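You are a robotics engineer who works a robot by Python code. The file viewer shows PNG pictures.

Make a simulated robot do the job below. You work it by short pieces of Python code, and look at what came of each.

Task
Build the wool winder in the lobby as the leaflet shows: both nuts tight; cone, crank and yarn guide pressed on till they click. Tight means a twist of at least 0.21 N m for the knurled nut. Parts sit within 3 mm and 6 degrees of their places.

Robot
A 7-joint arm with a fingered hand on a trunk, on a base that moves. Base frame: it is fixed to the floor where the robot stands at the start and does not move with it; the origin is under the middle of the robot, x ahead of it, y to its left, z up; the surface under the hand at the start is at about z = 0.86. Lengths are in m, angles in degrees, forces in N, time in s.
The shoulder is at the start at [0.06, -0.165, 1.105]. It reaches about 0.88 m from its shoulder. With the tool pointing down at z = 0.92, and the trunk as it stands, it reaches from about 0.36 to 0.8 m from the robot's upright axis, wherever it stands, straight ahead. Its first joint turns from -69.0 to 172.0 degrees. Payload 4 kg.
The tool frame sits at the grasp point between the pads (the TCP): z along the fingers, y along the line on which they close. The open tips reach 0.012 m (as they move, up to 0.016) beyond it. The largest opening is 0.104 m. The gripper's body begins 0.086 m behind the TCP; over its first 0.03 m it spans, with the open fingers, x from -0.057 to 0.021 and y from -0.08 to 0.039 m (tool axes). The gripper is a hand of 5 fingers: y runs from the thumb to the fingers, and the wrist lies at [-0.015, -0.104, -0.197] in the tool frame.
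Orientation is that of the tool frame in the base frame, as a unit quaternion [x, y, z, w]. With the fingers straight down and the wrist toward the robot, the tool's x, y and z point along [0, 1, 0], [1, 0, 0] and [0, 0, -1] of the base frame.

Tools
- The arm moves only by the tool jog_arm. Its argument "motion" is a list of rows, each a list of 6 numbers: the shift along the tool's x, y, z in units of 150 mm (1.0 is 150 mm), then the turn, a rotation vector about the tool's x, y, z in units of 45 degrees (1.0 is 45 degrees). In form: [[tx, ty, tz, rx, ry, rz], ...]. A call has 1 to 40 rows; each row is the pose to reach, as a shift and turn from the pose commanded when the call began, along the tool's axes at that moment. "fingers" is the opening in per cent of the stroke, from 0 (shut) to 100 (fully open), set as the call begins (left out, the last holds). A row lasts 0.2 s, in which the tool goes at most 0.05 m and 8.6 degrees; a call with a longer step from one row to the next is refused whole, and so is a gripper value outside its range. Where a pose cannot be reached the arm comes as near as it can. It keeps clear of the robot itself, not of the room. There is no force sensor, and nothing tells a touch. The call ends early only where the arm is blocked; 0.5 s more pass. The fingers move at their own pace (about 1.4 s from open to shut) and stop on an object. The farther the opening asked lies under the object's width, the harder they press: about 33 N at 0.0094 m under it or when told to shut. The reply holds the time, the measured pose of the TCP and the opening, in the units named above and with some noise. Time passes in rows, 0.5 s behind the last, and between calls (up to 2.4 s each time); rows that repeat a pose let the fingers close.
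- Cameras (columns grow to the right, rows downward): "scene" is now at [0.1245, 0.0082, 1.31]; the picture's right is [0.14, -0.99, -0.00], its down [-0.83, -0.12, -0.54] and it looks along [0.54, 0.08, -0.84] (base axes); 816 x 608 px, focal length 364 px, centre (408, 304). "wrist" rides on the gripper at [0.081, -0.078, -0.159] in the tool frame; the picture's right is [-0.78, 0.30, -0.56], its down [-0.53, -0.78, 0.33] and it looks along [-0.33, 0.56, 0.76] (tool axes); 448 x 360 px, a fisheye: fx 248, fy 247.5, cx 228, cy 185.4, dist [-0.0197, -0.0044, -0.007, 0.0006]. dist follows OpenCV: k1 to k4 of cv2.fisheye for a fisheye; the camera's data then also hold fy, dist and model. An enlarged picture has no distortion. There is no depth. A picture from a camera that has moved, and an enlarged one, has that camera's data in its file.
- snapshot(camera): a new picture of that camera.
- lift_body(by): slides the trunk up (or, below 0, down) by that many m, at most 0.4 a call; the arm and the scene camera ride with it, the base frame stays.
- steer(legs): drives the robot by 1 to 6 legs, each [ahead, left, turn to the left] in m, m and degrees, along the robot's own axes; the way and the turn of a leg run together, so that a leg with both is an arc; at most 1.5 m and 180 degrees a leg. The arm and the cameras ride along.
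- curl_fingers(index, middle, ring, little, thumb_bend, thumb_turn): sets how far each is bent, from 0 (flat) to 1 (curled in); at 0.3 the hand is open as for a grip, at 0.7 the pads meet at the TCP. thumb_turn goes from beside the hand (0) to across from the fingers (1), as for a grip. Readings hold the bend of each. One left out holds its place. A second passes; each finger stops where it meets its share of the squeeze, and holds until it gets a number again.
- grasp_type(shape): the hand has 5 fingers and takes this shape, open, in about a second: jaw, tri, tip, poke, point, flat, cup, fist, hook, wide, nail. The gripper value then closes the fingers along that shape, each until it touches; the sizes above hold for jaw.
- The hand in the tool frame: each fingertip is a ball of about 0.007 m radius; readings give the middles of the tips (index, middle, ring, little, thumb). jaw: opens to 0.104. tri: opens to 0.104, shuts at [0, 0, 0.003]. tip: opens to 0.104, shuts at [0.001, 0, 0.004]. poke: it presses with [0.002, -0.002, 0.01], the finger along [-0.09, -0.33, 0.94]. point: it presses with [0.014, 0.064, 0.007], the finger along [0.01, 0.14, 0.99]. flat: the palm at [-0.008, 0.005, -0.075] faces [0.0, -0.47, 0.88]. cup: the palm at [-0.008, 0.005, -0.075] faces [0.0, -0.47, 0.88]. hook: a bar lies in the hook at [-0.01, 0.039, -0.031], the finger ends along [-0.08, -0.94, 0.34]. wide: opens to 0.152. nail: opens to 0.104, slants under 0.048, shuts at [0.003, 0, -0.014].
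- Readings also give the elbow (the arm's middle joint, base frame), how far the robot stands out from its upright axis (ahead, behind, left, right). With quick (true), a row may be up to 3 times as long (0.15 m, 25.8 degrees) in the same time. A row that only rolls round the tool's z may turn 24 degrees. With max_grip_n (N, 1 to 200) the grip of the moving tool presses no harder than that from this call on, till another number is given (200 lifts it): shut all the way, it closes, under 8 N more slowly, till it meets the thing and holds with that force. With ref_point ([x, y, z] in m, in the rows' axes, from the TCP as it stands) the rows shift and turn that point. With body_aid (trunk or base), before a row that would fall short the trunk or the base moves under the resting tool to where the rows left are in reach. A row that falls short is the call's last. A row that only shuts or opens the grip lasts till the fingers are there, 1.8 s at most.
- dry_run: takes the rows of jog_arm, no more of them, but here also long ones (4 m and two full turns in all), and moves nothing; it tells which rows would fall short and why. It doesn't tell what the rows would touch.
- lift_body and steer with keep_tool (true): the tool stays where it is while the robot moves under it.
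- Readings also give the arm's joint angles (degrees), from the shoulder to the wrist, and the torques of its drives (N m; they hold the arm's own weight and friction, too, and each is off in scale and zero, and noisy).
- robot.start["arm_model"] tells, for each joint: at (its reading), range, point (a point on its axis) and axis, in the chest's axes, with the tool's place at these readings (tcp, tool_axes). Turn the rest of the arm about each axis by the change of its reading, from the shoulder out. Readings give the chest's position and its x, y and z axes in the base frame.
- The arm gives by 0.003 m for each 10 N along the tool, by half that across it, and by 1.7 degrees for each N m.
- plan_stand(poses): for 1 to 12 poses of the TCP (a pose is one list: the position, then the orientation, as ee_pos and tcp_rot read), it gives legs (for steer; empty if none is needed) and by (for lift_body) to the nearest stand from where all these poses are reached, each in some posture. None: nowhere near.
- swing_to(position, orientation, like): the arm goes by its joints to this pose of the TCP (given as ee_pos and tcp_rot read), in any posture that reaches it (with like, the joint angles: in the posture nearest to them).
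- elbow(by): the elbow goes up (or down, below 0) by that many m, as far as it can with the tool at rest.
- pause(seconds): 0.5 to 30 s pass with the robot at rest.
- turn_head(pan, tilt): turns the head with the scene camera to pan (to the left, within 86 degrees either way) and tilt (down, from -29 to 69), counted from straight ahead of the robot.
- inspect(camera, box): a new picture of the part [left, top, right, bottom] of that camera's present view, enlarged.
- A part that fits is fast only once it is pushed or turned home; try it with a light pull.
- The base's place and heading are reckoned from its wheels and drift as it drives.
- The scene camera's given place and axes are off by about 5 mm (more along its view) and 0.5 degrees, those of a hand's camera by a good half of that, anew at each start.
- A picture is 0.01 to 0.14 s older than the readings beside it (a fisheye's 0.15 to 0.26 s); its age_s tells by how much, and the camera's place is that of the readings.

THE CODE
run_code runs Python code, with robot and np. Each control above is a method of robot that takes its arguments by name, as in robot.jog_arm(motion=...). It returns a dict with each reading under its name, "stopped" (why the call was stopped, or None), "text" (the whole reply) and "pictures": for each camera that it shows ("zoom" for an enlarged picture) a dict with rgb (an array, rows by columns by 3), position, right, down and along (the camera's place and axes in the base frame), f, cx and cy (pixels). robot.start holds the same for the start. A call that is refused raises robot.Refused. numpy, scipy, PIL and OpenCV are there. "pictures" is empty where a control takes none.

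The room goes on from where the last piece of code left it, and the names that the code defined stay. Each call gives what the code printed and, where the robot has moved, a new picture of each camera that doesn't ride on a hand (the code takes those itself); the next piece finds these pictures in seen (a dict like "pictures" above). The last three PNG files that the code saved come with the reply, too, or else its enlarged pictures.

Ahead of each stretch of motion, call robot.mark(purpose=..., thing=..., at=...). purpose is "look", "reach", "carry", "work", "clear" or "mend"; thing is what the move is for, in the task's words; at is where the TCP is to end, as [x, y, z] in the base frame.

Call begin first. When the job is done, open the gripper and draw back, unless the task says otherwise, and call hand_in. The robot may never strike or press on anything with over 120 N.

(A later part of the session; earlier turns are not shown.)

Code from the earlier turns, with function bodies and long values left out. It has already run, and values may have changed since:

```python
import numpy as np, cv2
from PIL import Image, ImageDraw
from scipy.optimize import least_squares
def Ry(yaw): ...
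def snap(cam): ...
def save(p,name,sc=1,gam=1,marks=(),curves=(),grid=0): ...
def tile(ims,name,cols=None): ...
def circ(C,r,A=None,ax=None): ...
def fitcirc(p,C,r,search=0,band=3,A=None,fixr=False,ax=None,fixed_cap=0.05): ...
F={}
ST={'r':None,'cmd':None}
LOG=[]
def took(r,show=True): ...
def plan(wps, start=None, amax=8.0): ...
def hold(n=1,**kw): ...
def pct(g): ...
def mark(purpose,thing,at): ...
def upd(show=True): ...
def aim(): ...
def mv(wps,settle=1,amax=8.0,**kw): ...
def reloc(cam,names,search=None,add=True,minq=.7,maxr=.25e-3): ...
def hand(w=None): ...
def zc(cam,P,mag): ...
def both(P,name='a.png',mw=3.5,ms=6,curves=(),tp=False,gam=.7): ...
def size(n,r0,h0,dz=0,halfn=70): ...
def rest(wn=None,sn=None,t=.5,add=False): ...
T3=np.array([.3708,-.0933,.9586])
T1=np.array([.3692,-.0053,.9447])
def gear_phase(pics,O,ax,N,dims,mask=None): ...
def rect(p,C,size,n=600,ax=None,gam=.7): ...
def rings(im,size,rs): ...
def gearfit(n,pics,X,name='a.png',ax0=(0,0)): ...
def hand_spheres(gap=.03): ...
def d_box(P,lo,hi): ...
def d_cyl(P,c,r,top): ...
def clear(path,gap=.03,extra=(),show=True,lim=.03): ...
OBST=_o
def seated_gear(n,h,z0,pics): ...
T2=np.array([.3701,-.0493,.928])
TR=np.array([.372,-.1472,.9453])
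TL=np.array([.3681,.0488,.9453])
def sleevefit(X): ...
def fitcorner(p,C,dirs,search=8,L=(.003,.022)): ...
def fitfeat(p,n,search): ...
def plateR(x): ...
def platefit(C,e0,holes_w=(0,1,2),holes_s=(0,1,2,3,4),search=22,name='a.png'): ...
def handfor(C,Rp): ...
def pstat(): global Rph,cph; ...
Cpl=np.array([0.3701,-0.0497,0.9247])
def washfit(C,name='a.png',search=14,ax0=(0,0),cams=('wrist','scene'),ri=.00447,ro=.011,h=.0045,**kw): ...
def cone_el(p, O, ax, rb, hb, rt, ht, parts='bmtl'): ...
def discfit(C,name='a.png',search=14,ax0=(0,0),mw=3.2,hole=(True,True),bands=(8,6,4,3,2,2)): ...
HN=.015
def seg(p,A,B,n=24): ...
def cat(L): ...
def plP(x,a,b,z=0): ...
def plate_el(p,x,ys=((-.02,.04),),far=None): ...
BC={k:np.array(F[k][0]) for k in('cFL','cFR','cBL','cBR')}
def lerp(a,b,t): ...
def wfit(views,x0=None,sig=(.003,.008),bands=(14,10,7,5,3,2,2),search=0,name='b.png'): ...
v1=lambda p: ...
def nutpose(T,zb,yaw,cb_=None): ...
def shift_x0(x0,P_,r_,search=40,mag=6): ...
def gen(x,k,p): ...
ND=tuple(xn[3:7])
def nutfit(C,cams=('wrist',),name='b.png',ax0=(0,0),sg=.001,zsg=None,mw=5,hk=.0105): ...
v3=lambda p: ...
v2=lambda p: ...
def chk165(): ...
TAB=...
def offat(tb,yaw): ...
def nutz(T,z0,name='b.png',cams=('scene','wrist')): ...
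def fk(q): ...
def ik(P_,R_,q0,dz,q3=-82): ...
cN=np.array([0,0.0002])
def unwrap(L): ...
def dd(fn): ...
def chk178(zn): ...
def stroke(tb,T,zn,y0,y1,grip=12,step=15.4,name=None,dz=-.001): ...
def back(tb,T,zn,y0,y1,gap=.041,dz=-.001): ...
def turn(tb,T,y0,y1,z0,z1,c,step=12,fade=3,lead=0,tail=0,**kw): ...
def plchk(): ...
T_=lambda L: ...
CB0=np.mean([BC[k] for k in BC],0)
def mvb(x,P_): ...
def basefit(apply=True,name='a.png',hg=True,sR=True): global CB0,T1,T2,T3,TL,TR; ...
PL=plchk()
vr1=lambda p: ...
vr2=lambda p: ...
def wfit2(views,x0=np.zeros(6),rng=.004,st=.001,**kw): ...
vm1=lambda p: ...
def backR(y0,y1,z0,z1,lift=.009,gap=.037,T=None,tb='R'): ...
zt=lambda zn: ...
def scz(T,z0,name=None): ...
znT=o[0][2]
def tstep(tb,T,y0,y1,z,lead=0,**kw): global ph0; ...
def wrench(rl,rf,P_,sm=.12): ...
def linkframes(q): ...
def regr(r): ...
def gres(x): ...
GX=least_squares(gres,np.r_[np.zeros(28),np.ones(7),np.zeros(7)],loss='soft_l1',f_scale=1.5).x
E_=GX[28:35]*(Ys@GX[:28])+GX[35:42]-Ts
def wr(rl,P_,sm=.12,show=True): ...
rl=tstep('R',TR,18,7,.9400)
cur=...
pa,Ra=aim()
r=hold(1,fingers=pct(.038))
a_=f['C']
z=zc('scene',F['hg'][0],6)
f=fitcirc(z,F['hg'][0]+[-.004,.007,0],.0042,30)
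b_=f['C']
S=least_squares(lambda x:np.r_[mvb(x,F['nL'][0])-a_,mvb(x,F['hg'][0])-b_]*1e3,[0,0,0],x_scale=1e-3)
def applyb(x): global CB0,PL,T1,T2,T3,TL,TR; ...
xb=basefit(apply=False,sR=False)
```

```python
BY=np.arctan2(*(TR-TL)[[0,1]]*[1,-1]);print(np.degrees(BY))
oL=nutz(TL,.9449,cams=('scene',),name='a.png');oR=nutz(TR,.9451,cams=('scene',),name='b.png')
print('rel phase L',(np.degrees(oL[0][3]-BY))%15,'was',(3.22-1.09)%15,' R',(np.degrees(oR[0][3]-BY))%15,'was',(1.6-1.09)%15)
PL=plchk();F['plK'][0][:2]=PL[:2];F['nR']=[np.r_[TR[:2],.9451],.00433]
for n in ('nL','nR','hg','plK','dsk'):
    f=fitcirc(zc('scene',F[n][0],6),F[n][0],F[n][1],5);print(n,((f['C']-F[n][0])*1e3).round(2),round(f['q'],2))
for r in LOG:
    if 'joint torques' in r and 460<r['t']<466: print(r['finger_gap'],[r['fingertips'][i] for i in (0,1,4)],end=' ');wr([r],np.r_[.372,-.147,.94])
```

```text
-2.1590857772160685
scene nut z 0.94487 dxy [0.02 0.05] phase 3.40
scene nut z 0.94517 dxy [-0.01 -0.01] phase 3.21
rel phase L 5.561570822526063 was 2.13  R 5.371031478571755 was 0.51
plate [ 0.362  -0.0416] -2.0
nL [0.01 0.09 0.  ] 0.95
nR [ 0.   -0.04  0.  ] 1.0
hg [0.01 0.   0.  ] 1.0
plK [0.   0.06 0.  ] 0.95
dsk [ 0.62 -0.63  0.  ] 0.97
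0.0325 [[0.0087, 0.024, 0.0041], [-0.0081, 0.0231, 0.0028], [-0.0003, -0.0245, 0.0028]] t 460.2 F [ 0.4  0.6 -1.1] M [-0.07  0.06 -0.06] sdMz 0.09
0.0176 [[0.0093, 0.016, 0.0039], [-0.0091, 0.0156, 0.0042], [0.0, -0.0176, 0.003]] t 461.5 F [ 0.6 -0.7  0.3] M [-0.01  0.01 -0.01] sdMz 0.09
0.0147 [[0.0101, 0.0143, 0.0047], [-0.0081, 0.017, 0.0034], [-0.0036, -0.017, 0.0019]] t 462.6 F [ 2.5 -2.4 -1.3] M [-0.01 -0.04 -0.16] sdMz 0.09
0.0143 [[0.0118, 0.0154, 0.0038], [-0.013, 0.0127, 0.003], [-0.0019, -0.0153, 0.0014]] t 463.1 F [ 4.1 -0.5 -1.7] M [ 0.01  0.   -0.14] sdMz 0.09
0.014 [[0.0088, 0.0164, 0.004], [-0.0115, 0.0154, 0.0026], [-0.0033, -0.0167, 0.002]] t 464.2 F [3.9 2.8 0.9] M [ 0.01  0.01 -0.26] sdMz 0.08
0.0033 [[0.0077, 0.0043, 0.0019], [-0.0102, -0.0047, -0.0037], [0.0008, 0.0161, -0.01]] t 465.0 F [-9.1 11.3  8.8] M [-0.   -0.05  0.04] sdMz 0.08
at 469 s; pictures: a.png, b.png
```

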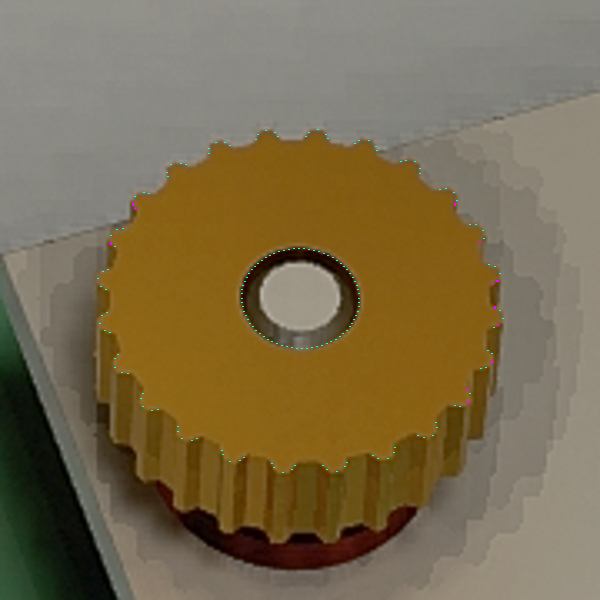

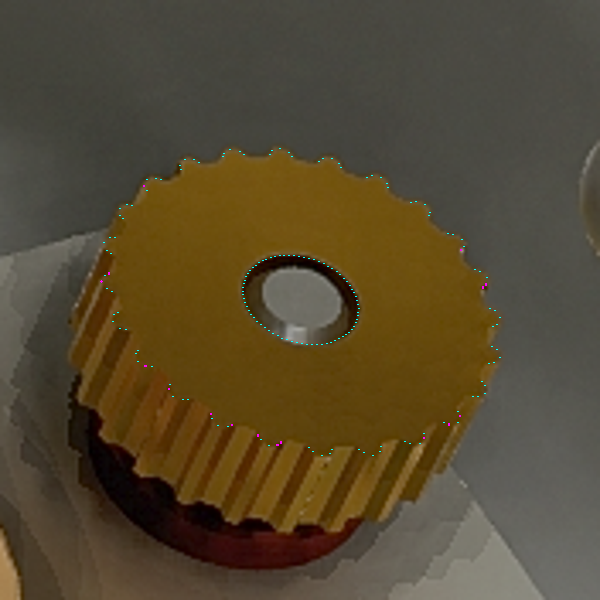

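```python
import glob,os,json
fs=sorted(glob.glob('*_zoom.png'),key=lambda s:int(s.split('_')[0]));print(os.getcwd(),len(fs),fs[:2],fs[-3:])
if fs:
    im=Image.open(fs[-1]);print(im.size,im.info)
print(robot.snapshot(camera='scene')['text'][:1500])
```

```text
/workdir/runs/start0 0 [] []
taken
at 469 s; pictures: none, as the robot has not moved
```

```python
F['dsk'][0]=F['dsk'][0]+[.0006,-.0006,0]
WN=['nL','plK','hg','rk','nR'];SN=['nL','rk','rk3','hg','cFL','plK']
rest(t=0);upd()
R30=Ry(30);g=np.r_[TR[:2],0]-R30@np.r_[cN,0]
w=[(np.r_[g[:2],0.963],30,.008),(np.r_[g[:2],0.9412],30,.0075)]
clear(plan(w),.036,lim=.03)
mark('mend','knurled nut',w[-1][0])
r=mv(w,settle=0)
rest();upd();p_,R_=hand()
o=nutz(TR,.9451);print('nut in hand',R_.T@(o[1][:3]-p_));ph0=np.degrees(o[0][3])%15;wr([r,ST['r']],np.r_[TR[:2],.94])
```

```text
wrist reloc [ 0.1  0.8  0.5 -1.6 -1.1  0.4] {'nL': 0.03, 'plK': 0.23, 'hg': 0.11, 'nR': 0.05}
scene reloc [ 0.4 -0.1  0.   0.2  0.5 -0.1] {'nL': 0.05, 'rk': 0.01, 'rk3': 0.01, 'hg': 0.04, 'plK': 0.02}
hand [ 0.3726 -0.1561  0.9662] yaw 7.01 down [ 0.03 -0.06] off [-0.4 -1.  -1.5] [-0.04  0.06  0.01]
clearance mm (row, sphere): {'sR': (13, 4, 25), 'disc': (9, 5, 25)} of 6
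t 470.6 pos [0.3564, -0.14, 0.9418] yaw 30.1 tilt 0.23 gap 0.0354 stop None 
   q [37.6, 109.2, -58.8, 123.6, 106.2, -30.0, -21.3] elbow [-0.0106, -0.2762, 1.2748] chest [-0.0193, 0.2108, 1.1913]
wrist reloc [-0.3  0.5  0.1 -0.2 -1.9  0.9] {'nL': 0.03, 'plK': 0.25, 'hg': 0.12, 'nR': 0.06}
scene reloc [ 0.3 -0.1  0.1  0.2  0.5 -0.1] {'nL': 0.05, 'rk': 0.01, 'rk3': 0.01, 'hg': 0.04, 'plK': 0.02}
hand [ 0.3561 -0.1404  0.9414] yaw 30.10 down [-0.09  0.01] off [-1.5 -2.1 -1.3] [-0.03  0.15  0.1 ]
scene nut z 0.94517 dxy [-0.01 -0.01] phase 3.22
wrist nut z 0.94511 dxy [-0.   -0.09] phase 3.29
nut in hand [ 0.0004  0.0016 -0.0037]
t 471.1 F [ 0.  -0.4  0.4] M [ 0.02 -0.01  0.02] sdMz 0.09
at 471 s; pictures: scene, b.png
```

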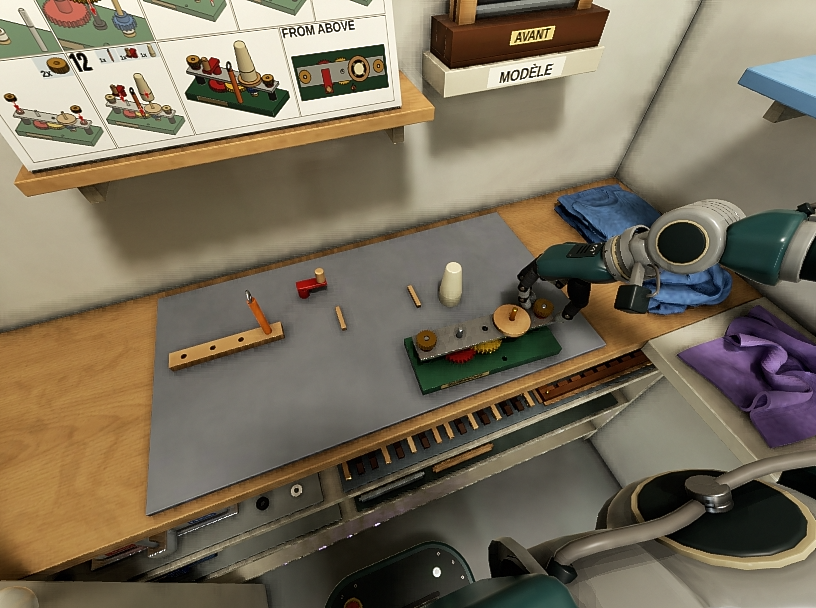

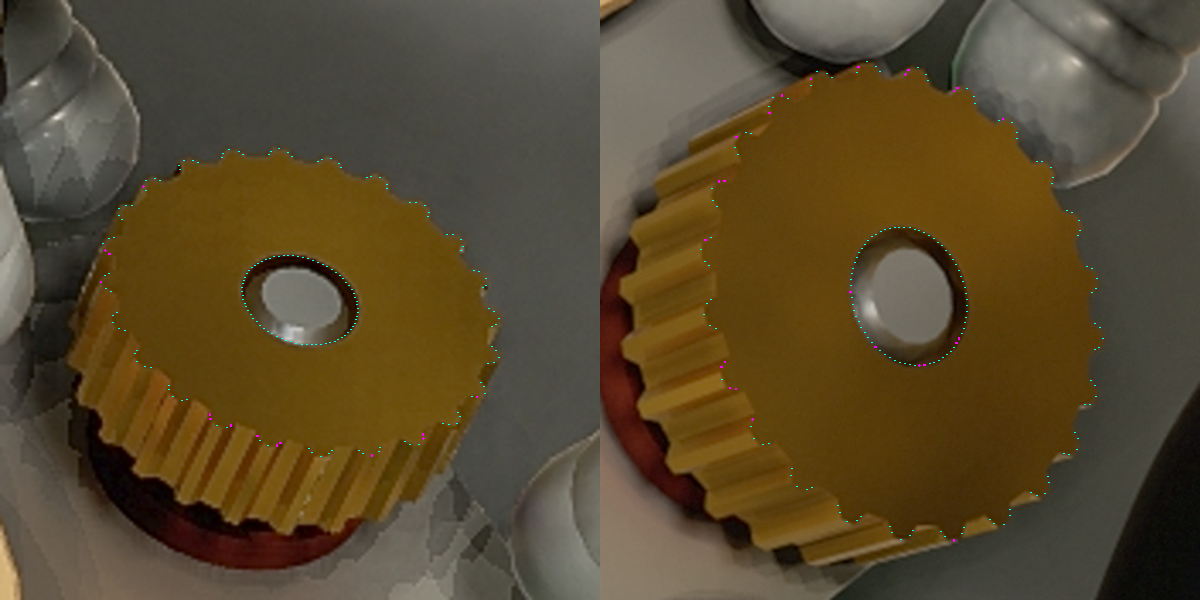

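```python
TAB['R'][45]=np.array([-1.5,-2.0,-1.3,0,.1,.1]);TAB['R'][0]=np.array([-.6,-1.5,-1.2,0,.1,0])
def tw(tb,T,y0,y1,z,**kw):
    global ph0
    r=turn(tb,T,y0,y1,z,z,cN,step=9,show=False,**kw);wr([r],np.r_[T[:2],.94])
    import contextlib,io
    with contextlib.redirect_stdout(io.StringIO()) as f:
        reloc('scene',SN,add=False);o=nutz(T,znT,cams=('scene',),name='b.png')
    ph=np.degrees(o[0][3])%15;print('yaw',y1,'z %.5f'%o[0][2],'dxy',((o[0][:2]-T[:2])*1e3).round(2),'phase %.1f turned (mod 15) %.1f'%(ph,(ph0-ph+1.5)%15-1.5),'gap',r['finger_gap'],[r['fingertips'][i] for i in(0,1,4)],r['joint torques'],r['stopped']);ph0=ph;return r
znT=.9451
mark('work','knurled nut',[TR[0],TR[1],0.941])
turn('R',TR,30,30,.9413,.9413,cN,fade=1,show=False,fingers=pct(.030))
r=tw('R',TR,30,2,.9406,lead=1,fingers=pct(.0125),max_grip_n=24)
```

```text
t 473.7 F [-0.7  2.2 -0.9] M [-0.02  0.02 -0.09] sdMz 0.08
yaw 2 z 0.94509 dxy [-0.02 -0.01] phase 3.0 turned (mod 15) 0.3 gap 0.0169 [[0.0101, 0.0154, 0.004], [-0.0096, 0.0149, 0.0027], [-0.0054, -0.0172, 0.0017]] [1.75, 8.85, 6.24, 0.52, -0.12, 0.58, 0.16] None
at 474 s; pictures: scene, b.png
```

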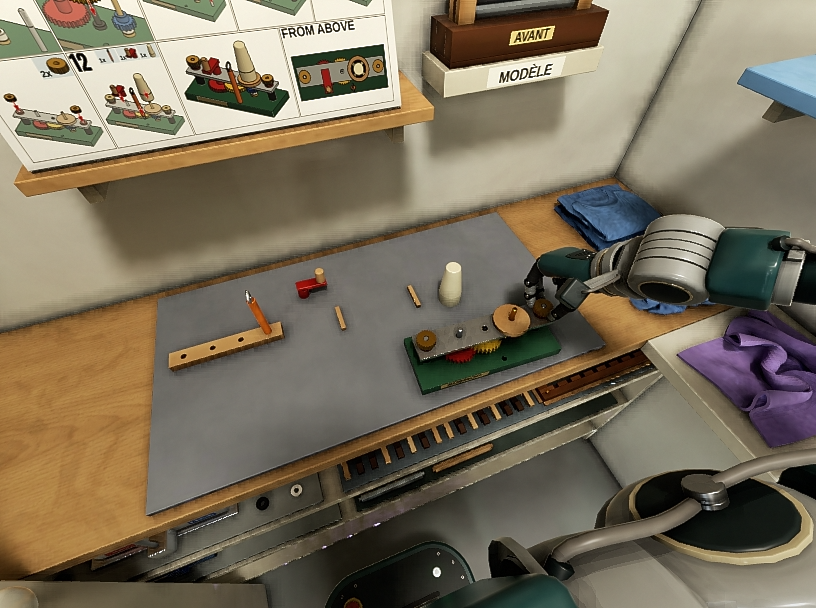

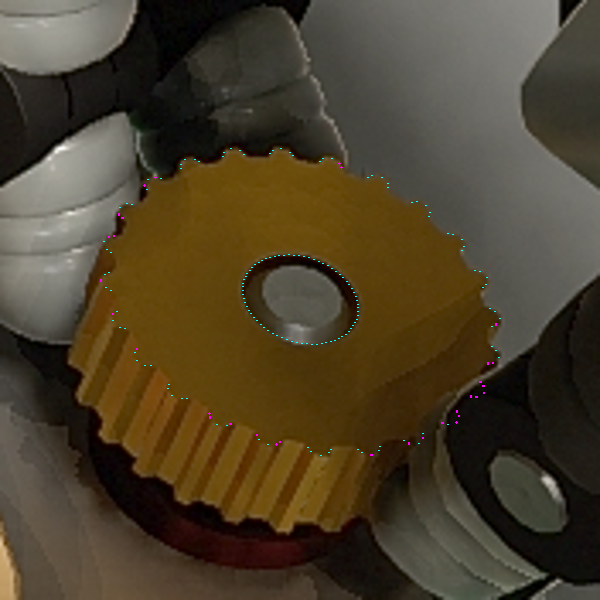

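```python
r=tw('R',TR,2,-8,.9402)
print(r['bend'])
both(TR-[0,0,.008],'a.png',mw=4.5,ms=6)
```

```text
t 474.8 F [-0.3 -2.  -0.6] M [ 0.09 -0.02 -0.09] sdMz 0.08
yaw -8 z 0.94507 dxy [-0.02 -0.02] phase 2.6 turned (mod 15) 0.3 gap 0.0195 [[0.0081, 0.0142, 0.0032], [-0.0101, 0.0147, 0.0025], [0.0098, -0.0153, 0.002]] [2.56, 10.27, 5.26, -1.22, -0.65, -0.08, 0.09] None
[0.65, 0.64, 1.0, 1.0, 0.62, 0.96]
at 475 s; pictures: scene, b.png, a.png
```

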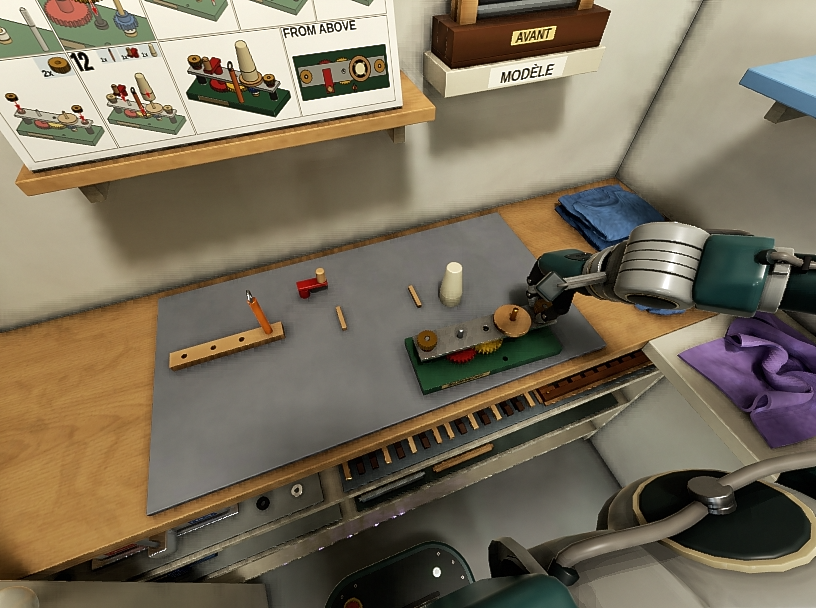

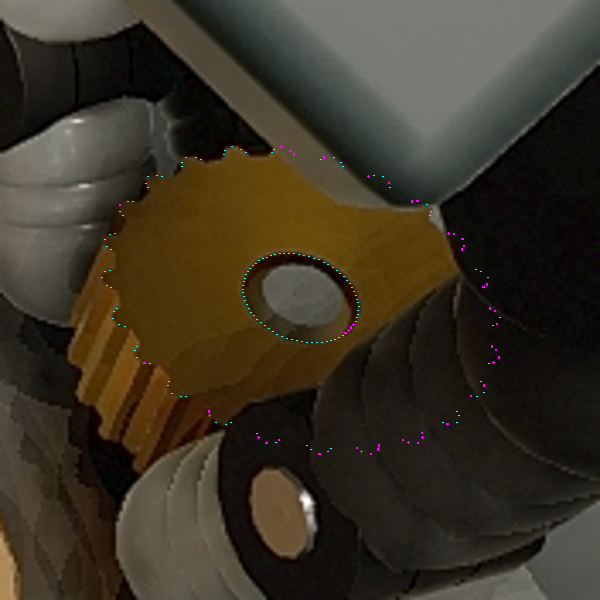

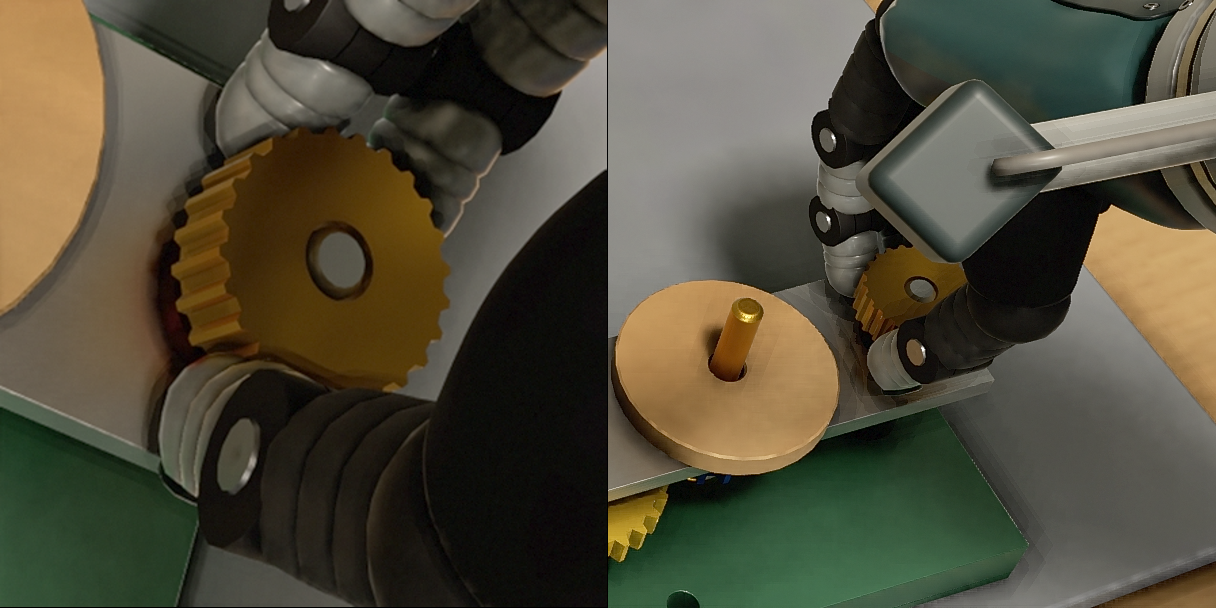

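```python
import inspect as _i
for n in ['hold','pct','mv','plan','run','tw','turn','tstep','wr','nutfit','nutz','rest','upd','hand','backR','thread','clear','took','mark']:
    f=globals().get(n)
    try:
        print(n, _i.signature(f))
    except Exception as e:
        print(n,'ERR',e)
print(ST.keys())
print({k:(np.round(v,4) if isinstance(v,np.ndarray) else v) for k,v in ST.items() if k not in ('r',)} )
```

```text
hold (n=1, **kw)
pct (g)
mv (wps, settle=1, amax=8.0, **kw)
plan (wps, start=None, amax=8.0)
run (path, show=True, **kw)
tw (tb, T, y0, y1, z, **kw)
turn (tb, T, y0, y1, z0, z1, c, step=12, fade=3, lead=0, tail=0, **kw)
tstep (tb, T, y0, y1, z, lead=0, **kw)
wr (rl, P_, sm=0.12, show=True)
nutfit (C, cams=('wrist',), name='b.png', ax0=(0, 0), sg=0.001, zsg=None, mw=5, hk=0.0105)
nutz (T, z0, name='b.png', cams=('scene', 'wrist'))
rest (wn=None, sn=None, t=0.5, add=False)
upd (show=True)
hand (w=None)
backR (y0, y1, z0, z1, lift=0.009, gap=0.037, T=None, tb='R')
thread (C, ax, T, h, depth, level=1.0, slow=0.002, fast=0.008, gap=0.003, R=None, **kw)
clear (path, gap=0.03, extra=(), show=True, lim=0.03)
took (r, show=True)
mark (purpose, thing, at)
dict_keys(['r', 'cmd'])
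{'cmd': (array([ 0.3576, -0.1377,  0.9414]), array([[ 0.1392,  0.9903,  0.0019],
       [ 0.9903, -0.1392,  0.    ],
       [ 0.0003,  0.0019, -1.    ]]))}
at 475 s; pictures: none, as the robot has not moved
```

```python
s=snap('scene');w=snap('wrist')
save(s,'a.png',1)
zs=zc('scene',np.r_[TR[:2],.94],4);zw=zc('wrist',np.r_[TR[:2],.94],2)
tile([zs['rgb'],zw['rgb']],'b.png')
print(cN,TAB.keys(),TAB['R'],TAB['L'],znT,ND,HN)
```

```text
Traceback (most recent call last):
  File "code218", line 4, in <module>
    tile([zs['rgb'],zw['rgb']],'b.png')
    ~~~~^^^^^^^^^^^^^^^^^^^^^^^^^^^^^^^
AttributeError: 'numpy.ndarray' object has no attribute 'width'
at 475 s; pictures: a.png
```

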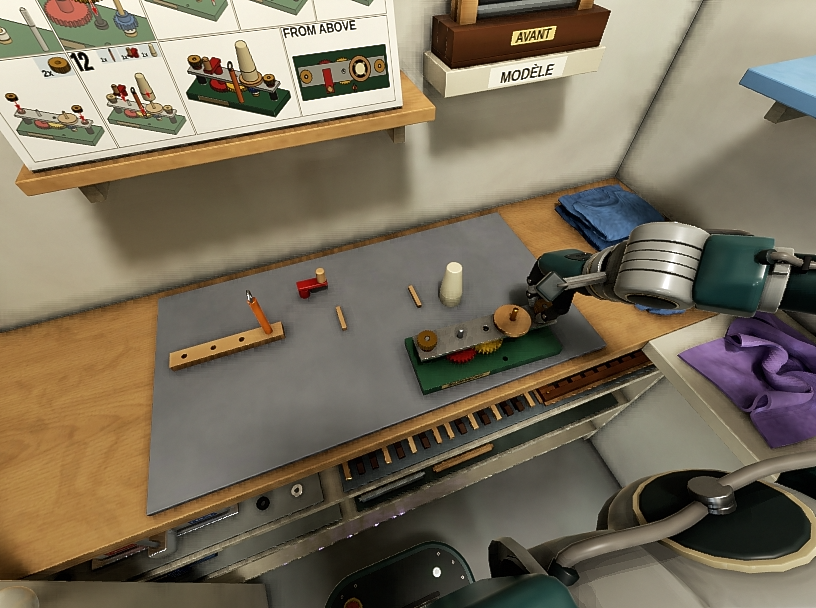

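```python
save(zs,'a.png',1);save(zw,'b.png',2)
print(cN,TAB.keys(),TAB['R'],TAB['L'],znT,ND,HN)
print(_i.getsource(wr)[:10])
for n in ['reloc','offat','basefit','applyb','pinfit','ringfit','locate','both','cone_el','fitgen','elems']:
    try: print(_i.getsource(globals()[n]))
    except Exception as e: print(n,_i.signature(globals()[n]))
```

```text
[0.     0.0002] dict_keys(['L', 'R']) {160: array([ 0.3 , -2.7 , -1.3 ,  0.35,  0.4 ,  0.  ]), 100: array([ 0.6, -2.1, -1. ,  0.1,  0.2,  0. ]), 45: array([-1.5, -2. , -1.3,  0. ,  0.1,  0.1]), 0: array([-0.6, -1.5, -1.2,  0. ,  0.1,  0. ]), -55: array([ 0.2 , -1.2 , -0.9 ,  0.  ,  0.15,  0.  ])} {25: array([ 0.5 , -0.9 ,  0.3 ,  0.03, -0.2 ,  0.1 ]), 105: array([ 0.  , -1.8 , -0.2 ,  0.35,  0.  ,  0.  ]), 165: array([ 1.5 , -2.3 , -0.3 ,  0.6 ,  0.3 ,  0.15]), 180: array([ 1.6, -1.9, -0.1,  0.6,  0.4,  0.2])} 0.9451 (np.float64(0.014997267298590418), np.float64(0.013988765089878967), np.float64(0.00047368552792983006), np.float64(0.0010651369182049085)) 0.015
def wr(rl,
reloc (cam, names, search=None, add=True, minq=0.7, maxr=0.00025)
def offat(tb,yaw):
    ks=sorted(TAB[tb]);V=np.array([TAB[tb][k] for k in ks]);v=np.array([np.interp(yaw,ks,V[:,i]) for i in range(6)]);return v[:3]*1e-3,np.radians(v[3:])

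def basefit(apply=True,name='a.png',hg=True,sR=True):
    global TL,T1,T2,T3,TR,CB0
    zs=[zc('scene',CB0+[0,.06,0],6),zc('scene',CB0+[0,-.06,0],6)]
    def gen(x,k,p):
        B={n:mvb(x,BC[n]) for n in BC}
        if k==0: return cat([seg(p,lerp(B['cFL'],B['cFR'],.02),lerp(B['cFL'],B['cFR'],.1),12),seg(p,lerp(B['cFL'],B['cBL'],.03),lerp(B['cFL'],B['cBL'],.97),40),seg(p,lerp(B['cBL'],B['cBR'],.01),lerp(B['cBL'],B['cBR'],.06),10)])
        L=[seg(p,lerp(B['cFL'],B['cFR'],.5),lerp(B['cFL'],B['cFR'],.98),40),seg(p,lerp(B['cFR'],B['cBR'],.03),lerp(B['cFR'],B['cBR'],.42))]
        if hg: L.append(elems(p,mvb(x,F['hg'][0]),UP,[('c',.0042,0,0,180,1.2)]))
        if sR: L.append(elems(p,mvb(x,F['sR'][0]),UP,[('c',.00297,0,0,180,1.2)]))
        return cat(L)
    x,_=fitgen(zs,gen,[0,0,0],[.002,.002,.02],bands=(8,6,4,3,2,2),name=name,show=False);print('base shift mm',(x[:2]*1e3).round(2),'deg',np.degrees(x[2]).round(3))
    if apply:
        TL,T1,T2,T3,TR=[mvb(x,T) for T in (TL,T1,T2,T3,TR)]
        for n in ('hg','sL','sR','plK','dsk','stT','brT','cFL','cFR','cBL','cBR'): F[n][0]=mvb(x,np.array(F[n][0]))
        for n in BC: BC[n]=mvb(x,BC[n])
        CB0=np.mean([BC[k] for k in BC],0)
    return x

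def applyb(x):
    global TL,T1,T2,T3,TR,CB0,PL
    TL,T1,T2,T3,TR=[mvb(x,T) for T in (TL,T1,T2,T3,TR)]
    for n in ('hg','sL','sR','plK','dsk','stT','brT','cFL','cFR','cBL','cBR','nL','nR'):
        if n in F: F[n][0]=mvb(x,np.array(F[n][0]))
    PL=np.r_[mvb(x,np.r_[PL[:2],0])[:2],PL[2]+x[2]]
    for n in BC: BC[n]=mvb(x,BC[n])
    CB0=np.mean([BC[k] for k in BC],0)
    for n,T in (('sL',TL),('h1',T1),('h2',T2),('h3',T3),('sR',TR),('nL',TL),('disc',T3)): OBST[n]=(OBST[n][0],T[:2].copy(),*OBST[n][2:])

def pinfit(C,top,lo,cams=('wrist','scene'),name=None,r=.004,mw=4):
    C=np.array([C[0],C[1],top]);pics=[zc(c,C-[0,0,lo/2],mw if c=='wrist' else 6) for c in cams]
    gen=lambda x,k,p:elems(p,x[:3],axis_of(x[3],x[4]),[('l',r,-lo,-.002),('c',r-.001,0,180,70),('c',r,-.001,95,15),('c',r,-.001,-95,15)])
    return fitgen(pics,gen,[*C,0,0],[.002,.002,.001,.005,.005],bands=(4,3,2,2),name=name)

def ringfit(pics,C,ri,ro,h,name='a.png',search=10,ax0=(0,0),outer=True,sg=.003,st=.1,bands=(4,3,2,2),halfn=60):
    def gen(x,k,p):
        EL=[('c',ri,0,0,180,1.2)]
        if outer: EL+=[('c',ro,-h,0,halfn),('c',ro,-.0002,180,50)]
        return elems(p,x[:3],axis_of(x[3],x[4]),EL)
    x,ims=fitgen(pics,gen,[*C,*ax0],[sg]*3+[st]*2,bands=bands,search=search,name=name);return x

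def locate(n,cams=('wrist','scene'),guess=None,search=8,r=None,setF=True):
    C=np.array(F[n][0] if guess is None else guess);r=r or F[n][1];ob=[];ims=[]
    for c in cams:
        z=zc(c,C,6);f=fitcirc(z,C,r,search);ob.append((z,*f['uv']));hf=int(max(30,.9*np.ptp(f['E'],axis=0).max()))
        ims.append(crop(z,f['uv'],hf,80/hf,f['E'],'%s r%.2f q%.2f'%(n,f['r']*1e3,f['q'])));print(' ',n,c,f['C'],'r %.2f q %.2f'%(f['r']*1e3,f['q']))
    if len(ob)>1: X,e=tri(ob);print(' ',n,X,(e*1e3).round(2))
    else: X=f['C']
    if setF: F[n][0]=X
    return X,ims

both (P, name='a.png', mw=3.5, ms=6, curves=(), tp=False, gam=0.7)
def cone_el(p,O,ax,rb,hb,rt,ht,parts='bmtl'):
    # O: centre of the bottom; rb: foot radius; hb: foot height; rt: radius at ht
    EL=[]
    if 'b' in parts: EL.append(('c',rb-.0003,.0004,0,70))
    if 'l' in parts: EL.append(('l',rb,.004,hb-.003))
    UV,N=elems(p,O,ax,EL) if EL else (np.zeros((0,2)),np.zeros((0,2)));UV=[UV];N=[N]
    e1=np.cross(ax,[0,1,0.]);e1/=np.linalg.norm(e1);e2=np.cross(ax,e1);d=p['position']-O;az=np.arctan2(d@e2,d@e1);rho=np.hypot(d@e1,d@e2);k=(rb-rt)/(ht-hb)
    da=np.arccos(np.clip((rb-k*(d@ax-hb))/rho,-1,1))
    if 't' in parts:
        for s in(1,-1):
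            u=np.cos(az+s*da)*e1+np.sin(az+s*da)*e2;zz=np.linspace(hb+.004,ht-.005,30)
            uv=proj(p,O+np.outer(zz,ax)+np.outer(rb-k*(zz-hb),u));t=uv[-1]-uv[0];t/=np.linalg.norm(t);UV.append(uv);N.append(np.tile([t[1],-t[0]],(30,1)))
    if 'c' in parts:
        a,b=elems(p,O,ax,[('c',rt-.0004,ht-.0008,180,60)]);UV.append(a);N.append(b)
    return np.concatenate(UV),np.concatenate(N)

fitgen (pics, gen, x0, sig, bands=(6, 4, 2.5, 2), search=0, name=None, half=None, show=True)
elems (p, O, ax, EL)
at 475 s; pictures: a.png, b.png
```

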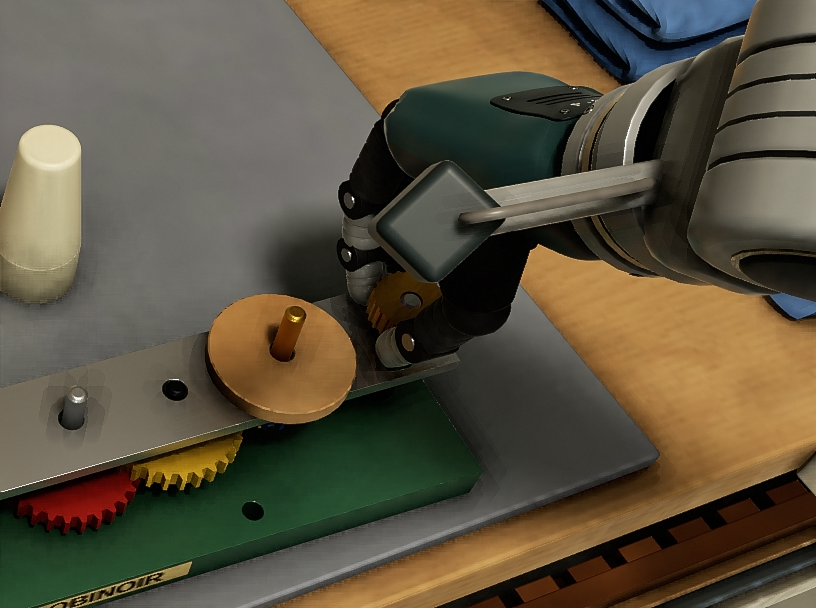

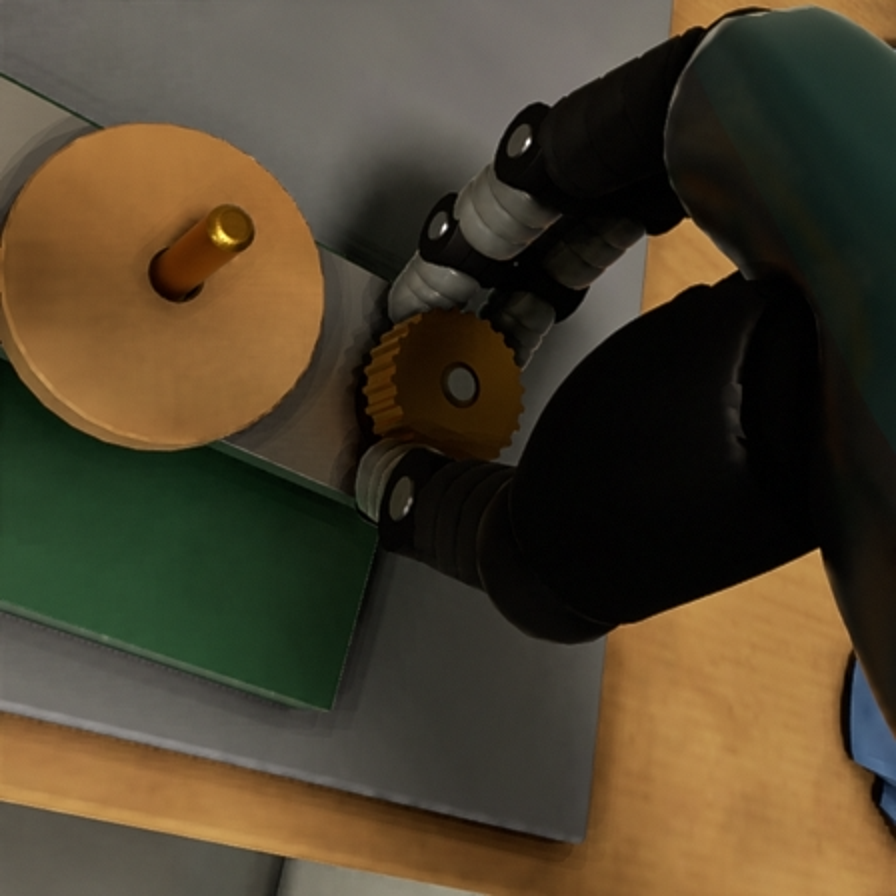

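```python
from scipy.spatial.transform import Rotation as Rot
print(len(LOG))
for r in LOG:
    if r.get('t',0)>330 and 'fingertips' in r and r['finger_gap']<.033:
        R=Rot.from_quat(r['tcp_rot']).as_matrix();y=np.degrees(np.arctan2(R[1,1],R[0,1]))
        P_=np.r_[r['ee_pos'][:2],.94]
        try: w_=wr([r],P_,show=False)
        except Exception as e: w_=np.zeros(6)
        ft=np.array(r['fingertips'])*1e3
        print('%.1f'%r['t'],r['ee_pos'],'yaw %.1f'%y,'gap',r['finger_gap'],ft[0].round(1),ft[1].round(1),ft[4].round(1),r['bend'][4:],'F',w_[:3].round(1),'Mz %.2f'%w_[5])
```

```text
-0.6  1.3 -0.6] Mz 0.08
337.8 [0.3676, 0.0485, 0.9446] yaw 24.7 gap 0.0198 [ 9.6 14.9  4.7] [-9.  15.2  4.8] [ -1.1 -19.4   3.2] [0.62, 1.0] F [-2.   0.5 -0.8] Mz 0.04
344.6 [0.3683, 0.0489, 0.9428] yaw 24.8 gap 0.0209 [ 9.3 16.5  3.3] [-9.4 14.8  3.7] [ -1.  -19.9   3.5] [0.61, 1.0] F [ 0.6  0.2 -3. ] Mz -0.10
351.1 [0.3671, 0.0496, 0.9415] yaw 103.0 gap 0.0195 [ 9.  15.8  4. ] [-9.2 16.1  4.6] [ -2.8 -20.    2.1] [0.62, 1.0] F [ 2.2  0.8 -1. ] Mz -0.26
352.3 [0.3631, 0.0493, 0.9426] yaw 80.9 gap 0.0194 [ 8.7 13.8  4.1] [-9.5 17.9  3.5] [  0.7 -19.4   2.8] [0.61, 1.0] F [ 6.8 -2.3  0.2] Mz -0.17
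352.8 [0.3634, 0.0493, 0.9425] yaw 80.9 gap 0.0189 [ 8.7 13.8  4.1] [-9.5 17.9  3.5] [  2.2 -18.6   2.4] [0.61, 1.0] F [ 7.4 -1.  -1.8] Mz -0.18
355.9 [0.3678, 0.0486, 0.9411] yaw 80.6 gap 0.022 [ 8.  16.1  4.4] [-8.9 16.4  2.9] [  0.8 -17.8   1.6] [0.61, 1.0] F [-0.1  0.2  0.7] Mz -0.05
357.0 [0.3674, 0.0481, 0.9406] yaw 68.5 gap 0.0197 [ 9.3 16.   3.2] [-8.3 17.1  2.9] [ -2.5 -18.1   1.5] [0.62, 1.0] F [ 2.4 -1.5 -0.9] Mz -0.05
357.5 [0.3675, 0.0482, 0.9407] yaw 68.6 gap 0.0188 [ 9.3 16.   3.2] [-8.3 17.1  2.9] [ -2.5 -18.1   1.5] [0.62, 1.0] F [ 3.4 -0.9 -1.7] Mz -0.04
358.5 [0.3656, 0.0497, 0.9395] yaw 57.0 gap 0.0188 [ 9.3 16.   3.2] [-8.9 16.9  3.1] [ -2.5 -18.1   1.5] [0.62, 1.0] F [ 3.9  1.1 -2.7] Mz -0.37
359.0 [0.3659, 0.0496, 0.9395] yaw 57.1 gap 0.0185 [ 9.3 16.   3.2] [-8.5 15.6  3.2] [ -2.5 -18.1   1.5] [0.62, 1.0] F [ 3.4  0.9 -3. ] Mz -0.26
360.2 [0.3669, 0.0486, 0.9399] yaw 45.2 gap 0.0181 [ 9.7 14.8  2.9] [-10.   16.2   3. ] [ -1.5 -18.2   1.5] [0.62, 1.0] F [ 0.9  0.5 -1.8] Mz -0.51
360.7 [0.3671, 0.0483, 0.9396] yaw 45.1 gap 0.0181 [ 9.7 14.8  2.9] [-10.   16.2   3. ] [ -1.5 -18.2   1.5] [0.62, 1.0] F [ 2.1  2.7 -5.7] Mz -0.37
361.7 [0.3691, 0.0466, 0.9407] yaw 38.9 gap 0.0181 [ 7.7 17.4  3.7] [-8.3 14.3  3.5] [  0.5 -18.1   1.9] [0.62, 1.0] F [-3.2  6.2 -1.8] Mz -0.42
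362.2 [0.3691, 0.0467, 0.9407] yaw 38.8 gap 0.0181 [ 7.7 17.4  3.7] [-8.3 14.3  3.5] [  0.5 -18.1   1.9] [0.62, 1.0] F [-3.3  6.2 -1.8] Mz -0.38
370.3 [0.3271, 0.3154, 0.8833] yaw 90.1 gap 0.0212 [ 9.2 15.6  4.2] [-8.2 14.4  3.4] [ -0.5 -22.2   3.4] [0.6, 1.0] F [ 0.3 -0.4  0.1] Mz 0.10
370.8 [0.327, 0.3154, 0.8833] yaw 90.1 gap 0.0202 [ 9.2 15.6  4.2] [-7.8 13.9  2.9] [ -0.1 -21.3   3.4] [0.61, 1.0] F [-0.3  0.7 -0.5] Mz 0.00
374.8 [0.3706, -0.1447, 0.964] yaw 160.1 gap 0.0178 [ 9.2 15.6  4.2] [-7.9 13.6  4.2] [ -1.  -19.5   3.6] [0.62, 1.0] F [-0.2 -0.6  0.4] Mz -0.00
375.3 [0.3707, -0.1451, 0.9641] yaw 160.1 gap 0.0178 [ 9.2 15.6  4.2] [-7.9 13.6  4.2] [ -1.  -19.5   3.6] [0.62, 1.0] F [0.7 0.2 1.4] Mz 0.01
377.2 [0.3703, -0.1433, 0.9511] yaw 160.0 gap 0.0183 [ 9.2 15.6  4.2] [-7.9 13.6  4.2] [  1.4 -21.1   2.4] [0.61, 1.0] F [-1.8  1.6 -2.4] Mz -0.15
377.7 [0.3702, -0.1433, 0.9511] yaw 160.0 gap 0.0177 [ 8.1 15.   3.8] [-8.  12.6  3.5] [  0.3 -20.3   3.3] [0.61, 1.0] F [-1.1  2.  -1.7] Mz 0.00
380.1 [0.3741, -0.1482, 0.9497] yaw 45.1 gap 0.0175 [ 7.6 16.   3.3] [-8.5 14.1  4.1] [  0.3 -20.3   3.3] [0.62, 1.0] F [-3.6  1.  -2.1] Mz -0.02
380.6 [0.3741, -0.1482, 0.9498] yaw 45.1 gap 0.0175 [ 7.6 16.   3.3] [-8.5 14.1  4.1] [  0.3 -20.3   3.3] [0.62, 1.0] F [-3.7  1.8 -2. ] Mz -0.09
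382.9 [0.3694, -0.1501, 0.9493] yaw -54.8 gap 0.0188 [ 7.6 16.   3.3] [-8.6 13.2  3.4] [  1.3 -20.5   3.1] [0.6, 1.0] F [ 1.8 -0.7 -4.6] Mz -0.10
392.8 [0.3698, -0.1486, 0.949] yaw -55.0 gap 0.0203 [ 8.7 15.7  4.5] [-9.2 14.2  3.2] [  1.1 -19.1   3.3] [0.6, 1.0] F [0.3 3.8 1.3] Mz -0.12
401.6 [0.371, -0.1481, 0.9488] yaw -55.0 gap 0.0221 [ 9.3 16.6  3.8] [-9.6 15.9  2.8] [  0.7 -19.5   3.1] [0.6, 1.0] F [0.4 3.5 0.1] Mz 0.01
409.9 [0.3705, -0.147, 0.9477] yaw -55.2 gap 0.0177 [ 9.6 15.8  4.7] [-9.5 15.7  3.7] [  0.3 -17.6   3.1] [0.63, 1.0] F [-0.5  1.9  0.5] Mz -0.11
418.6 [0.3703, -0.1465, 0.9478] yaw -55.3 gap 0.0177 [10.4 16.1  5. ] [-9.9 15.7  4. ] [  0.1 -18.5   3.2] [0.62, 1.0] F [1.  4.  0.5] Mz -0.13
427.2 [0.3699, -0.1476, 0.9482] yaw -55.1 gap 0.0193 [ 9.  16.8  4.2] [-8.8 16.   4.1] [  0.  -17.9   3.6] [0.62, 1.0] F [1.5 0.2 0. ] Mz -0.05
436.0 [0.3706, -0.1471, 0.9477] yaw -55.1 gap 0.0198 [ 9.5 17.8  3.8] [-8.  17.   2.7] [  0.  -17.9   3.1] [0.62, 1.0] F [-0.1 -0.4  1.2] Mz -0.07
441.9 [0.3699, -0.1477, 0.9425] yaw 13.2 gap 0.0171 [ 8.6 15.9  3.2] [-8.1 16.6  4.2] [ -1.7 -18.4   1.9] [0.62, 1.0] F [ 1.  -1.6  0.4] Mz 0.03
442.4 [0.3699, -0.1476, 0.9425] yaw 13.2 gap 0.017 [ 8.6 15.9  3.2] [-8.1 16.6  4.2] [ -1.7 -18.4   1.9] [0.62, 1.0] F [ 1.1 -1.5  0.3] Mz -0.05
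443.9 [0.37, -0.1475, 0.9428] yaw 1.3 gap 0.0169 [ 8.6 15.9  3.2] [-8.1 16.6  4.2] [  0.5 -17.6   3.1] [0.62, 1.0] F [-0.3 -0.6  3. ] Mz -0.11
444.4 [0.37, -0.1475, 0.9428] yaw 1.3 gap 0.0169 [ 8.6 15.9  3.2] [-8.1 16.6  4.2] [  0.5 -17.6   3.1] [0.62, 1.0] F [1.2 0.2 2.7] Mz -0.15
445.4 [0.3704, -0.1463, 0.9434] yaw -10.7 gap 0.017 [ 8.6 15.9  3.2] [-8.1 16.6  4.2] [ -0.6 -17.8   1.7] [0.62, 1.0] F [1.4 0.3 4.2] Mz -0.34
445.9 [0.3721, -0.1467, 0.9411] yaw -10.7 gap 0.0171 [ 9.1 14.9  4.8] [-9.1 15.9  4.6] [  6.8 -17.1   2.7] [0.61, 0.98] F [ 1.7 -1.7  3. ] Mz -0.11
451.5 [0.3715, -0.1469, 0.942] yaw -10.9 gap 0.0206 [ 9.  15.9  3.6] [-9.4 14.6  3.6] [ -0.4 -19.    2.5] [0.62, 1.0] F [ 0.4 -0.   3.8] Mz -0.13
452.6 [0.372, -0.1481, 0.9418] yaw -23.7 gap 0.0188 [ 8.3 15.3  3.9] [-9.4 14.6  3.6] [ -1.8 -19.6   2. ] [0.62, 1.0] F [ 3.9 -2.4 -1.1] Mz -0.11
453.1 [0.372, -0.148, 0.9418] yaw -23.7 gap 0.0185 [ 8.  15.5  4.5] [-9.4 14.6  3.6] [ -1.8 -19.6   2. ] [0.62, 1.0] F [ 2.4 -2.6  0.2] Mz -0.04
454.1 [0.3723, -0.1479, 0.9415] yaw -35.1 gap 0.0175 [ 9.4 14.1  3.2] [-9.4 14.6  3.6] [ -4.  -18.5   2.6] [0.62, 1.0] F [ 3.6 -2.5 -2.1] Mz -0.30
454.6 [0.3722, -0.1483, 0.9415] yaw -35.2 gap 0.0174 [10.1 14.   2.9] [-9.4 14.6  3.6] [ -0.8 -19.    1.8] [0.62, 1.0] F [ 2.6 -1.5 -0.1] Mz -0.15
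455.1 [0.3722, -0.1483, 0.9414] yaw -35.5 gap 0.0174 [10.1 14.   2.9] [-9.4 14.6  3.6] [ -0.8 -19.    1.8] [0.62, 1.0] F [ 2.5 -1.8  0.3] Mz -0.18
457.2 [0.3715, -0.1483, 0.9407] yaw -36.0 gap 0.0325 [ 8.7 24.   4.1] [-8.1 23.1  2.8] [ -0.3 -24.5   2.8] [0.58, 1.0] F [-0.3  0.3  0.6] Mz -0.01
457.7 [0.3714, -0.1482, 0.9407] yaw -35.7 gap 0.0325 [ 8.7 24.   4.1] [-8.1 23.1  2.8] [ -0.3 -24.5   2.8] [0.58, 1.0] F [ 0.5  0.2 -0.8] Mz -0.03
459.2 [0.3698, -0.1468, 0.9424] yaw 32.1 gap 0.0325 [ 8.7 24.   4.1] [-8.1 23.1  2.8] [ -0.3 -24.5   2.8] [0.58, 1.0] F [ 0.4  0.7 -0.9] Mz 0.08
459.7 [0.3697, -0.1466, 0.9423] yaw 31.9 gap 0.0325 [ 8.7 24.   4.1] [-8.1 23.1  2.8] [ -0.3 -24.5   2.8] [0.58, 1.0] F [ 1.  -0.  -1.7] Mz -0.09
460.2 [0.371, -0.1465, 0.9414] yaw 32.0 gap 0.0325 [ 8.7 24.   4.1] [-8.1 23.1  2.8] [ -0.3 -24.5   2.8] [0.58, 1.0] F [ 0.4  0.6 -1.1] Mz -0.06
461.5 [0.3706, -0.1474, 0.941] yaw 32.0 gap 0.0176 [ 9.3 16.   3.9] [-9.1 15.6  4.2] [  0.  -17.6   3. ] [0.62, 1.0] F [ 0.6 -0.7  0.3] Mz -0.01
462.6 [0.3706, -0.1464, 0.9401] yaw 17.8 gap 0.0147 [10.1 14.3  4.7] [-8.1 17.   3.4] [ -3.6 -17.    1.9] [0.62, 1.0] F [ 2.5 -2.4 -1.3] Mz -0.16
463.1 [0.3698, -0.1484, 0.94] yaw 17.8 gap 0.0143 [11.8 15.4  3.8] [-13.   12.7   3. ] [ -1.9 -15.3   1.4] [0.62, 1.0] F [ 4.1 -0.5 -1.7] Mz -0.14
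464.2 [0.3703, -0.1483, 0.9395] yaw 7.2 gap 0.014 [ 8.8 16.4  4. ] [-11.5  15.4   2.6] [ -3.3 -16.7   2. ] [0.62, 1.0] F [3.9 2.8 0.9] Mz -0.26
465.0 [0.3767, -0.1528, 0.9376] yaw 6.6 gap 0.0033 [7.7 4.3 1.9] [-10.2  -4.7  -3.7] [  0.8  16.1 -10. ] [0.8, 1.0] F [-9.1 11.4  8.8] Mz 0.01
466.3 [0.3711, -0.1559, 0.9661] yaw 7.1 gap 0.0 [8.4 0.  3. ] [-10.4  -6.3  -2.1] [-0.1 14.  -6.3] [0.8, 1.0] F [ 0.7 -0.1 -1.1] Mz 0.07
471.8 [0.356, -0.1399, 0.9415] yaw 30.1 gap 0.0301 [ 8.1 22.4  3.6] [-8.9 23.3  3.6] [ -0.1 -20.2   2.4] [0.6, 1.0] F [-0.4  0.1  0.5] Mz -0.02
473.7 [0.3568, -0.14, 0.9419] yaw 2.3 gap 0.0169 [10.1 15.4  4. ] [-9.6 14.9  2.7] [ -5.4 -17.2   1.7] [0.62, 1.0] F [-0.7  2.2 -0.9] Mz -0.08
474.8 [0.3562, -0.1374, 0.9404] yaw -7.7 gap 0.0195 [ 8.1 14.2  3.2] [-10.1  14.7   2.5] [  9.8 -15.3   2. ] [0.62, 0.96] F [-0.3 -2.  -0.6] Mz -0.09
at 475 s; pictures: none, as the robot has not moved
```

```python
r=robot.snapshot(camera='wrist');print({k:v for k,v in r.items() if k not in('pictures',)})
r=robot.dry_run(motion=[[0,0,0,0,0,0]]);print({k:v for k,v in r.items() if k not in('pictures',)})
print(E_.std(0),GX[28:42].round(3))
```

```text
{'stopped': None, 'text': 'taken', 'taken': ''}
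{'stopped': None, 'text': 'every row is in reach\nfingertips at the last pose, as now bent (base frame): [[0.371, -0.133, 0.938], [0.37, -0.151, 0.938], [0.349, -0.163, 1.006], [0.346, -0.175, 1.012], [0.342, -0.127, 0.939]]', 'every row is in reach': '', 'fingertips at the last pose, as now bent (base frame)': [[0.371, -0.133, 0.938], [0.37, -0.151, 0.938], [0.349, -0.163, 1.006], [0.346, -0.175, 1.012], [0.342, -0.127, 0.939]]}
[0.6431 0.3635 0.5155 0.2878 0.1134 0.0724 0.0457] [ 1.011  1.015  1.082  0.913  1.006  0.962  0.998 -0.283 -0.522  0.026 -0.23  -0.152 -0.094  0.018]
at 475 s; pictures: scene
```

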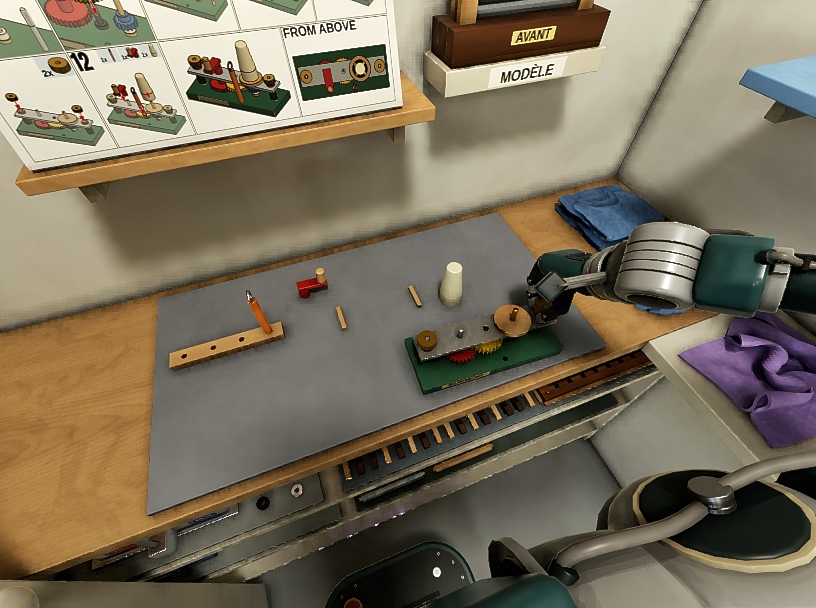

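```python
mark('work','right knurled nut',[TR[0],TR[1],.9402])
r=backR(-8,30,.9402,.9402,lift=0.0,gap=.032)
wr([r],np.r_[TR[:2],.94]);print(r['fingertips'])
print(reloc('scene',['rk','rk2','rk3'],add=False))
x=basefit(apply=False,sR=False,name='a.png')
reloc('scene',SN,add=False);reloc('wrist',WN,add=False)
o=nutz(TR,znT,name='b.png');p_,R_=hand();print('nut in hand',(R_.T@(np.r_[TR[:2],znT]-p_)).round(4),p_.round(4));upd()
```

```text
back t 477.2 [0.3566, -0.1398, 0.9415] 0.0342 -28.7 None
t 477.2 F [ 0.3  0.4 -0.9] M [0.02 0.03 0.07] sdMz 0.09
[[0.0075, 0.0235, 0.0036], [-0.0087, 0.0228, 0.0027], [-0.0251, -0.0066, -0.0552], [-0.0362, -0.0084, -0.0618], [0.0, -0.0237, 0.0032]]
scene reloc [ 0.2 -0.1  0.   0.2  0.6 -0. ] {'rk': 0.01, 'rk2': 0.03, 'rk3': 0.03}
[<PIL.Image.Image image mode=RGB size=120x120 at 0x7F190BEAE850>, <PIL.Image.Image image mode=RGB size=120x120 at 0x7F190BEAC050>, <PIL.Image.Image image mode=RGB size=120x120 at 0x7F190BEAD810>]
base shift mm [-0.01  0.06] deg 0.013
scene reloc [ 0.3 -0.1  0.1  0.2  0.5 -0.1] {'nL': 0.05, 'rk': 0.01, 'rk3': 0.02, 'hg': 0.03, 'plK': 0.01}
wrist reloc [-1.1  0.6 -0.1 -0.5 -0.9  0.1] {'nR': 0.01}
scene nut z 0.94516 dxy [-0.02 -0.02] phase 3.03
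wrist nut z 0.94507 dxy [0.03 0.04] phase 7.57
nut in hand [ 0.0003  0.     -0.004 ] [ 0.3574 -0.1394  0.9411]
hand [ 0.3574 -0.1394  0.9411] yaw 30.01 down [-0.03 -0.17] off [-0.9 -2.  -0.3] [-0.17  0.13  0.08]
at 477 s; pictures: scene, a.png, b.png
```

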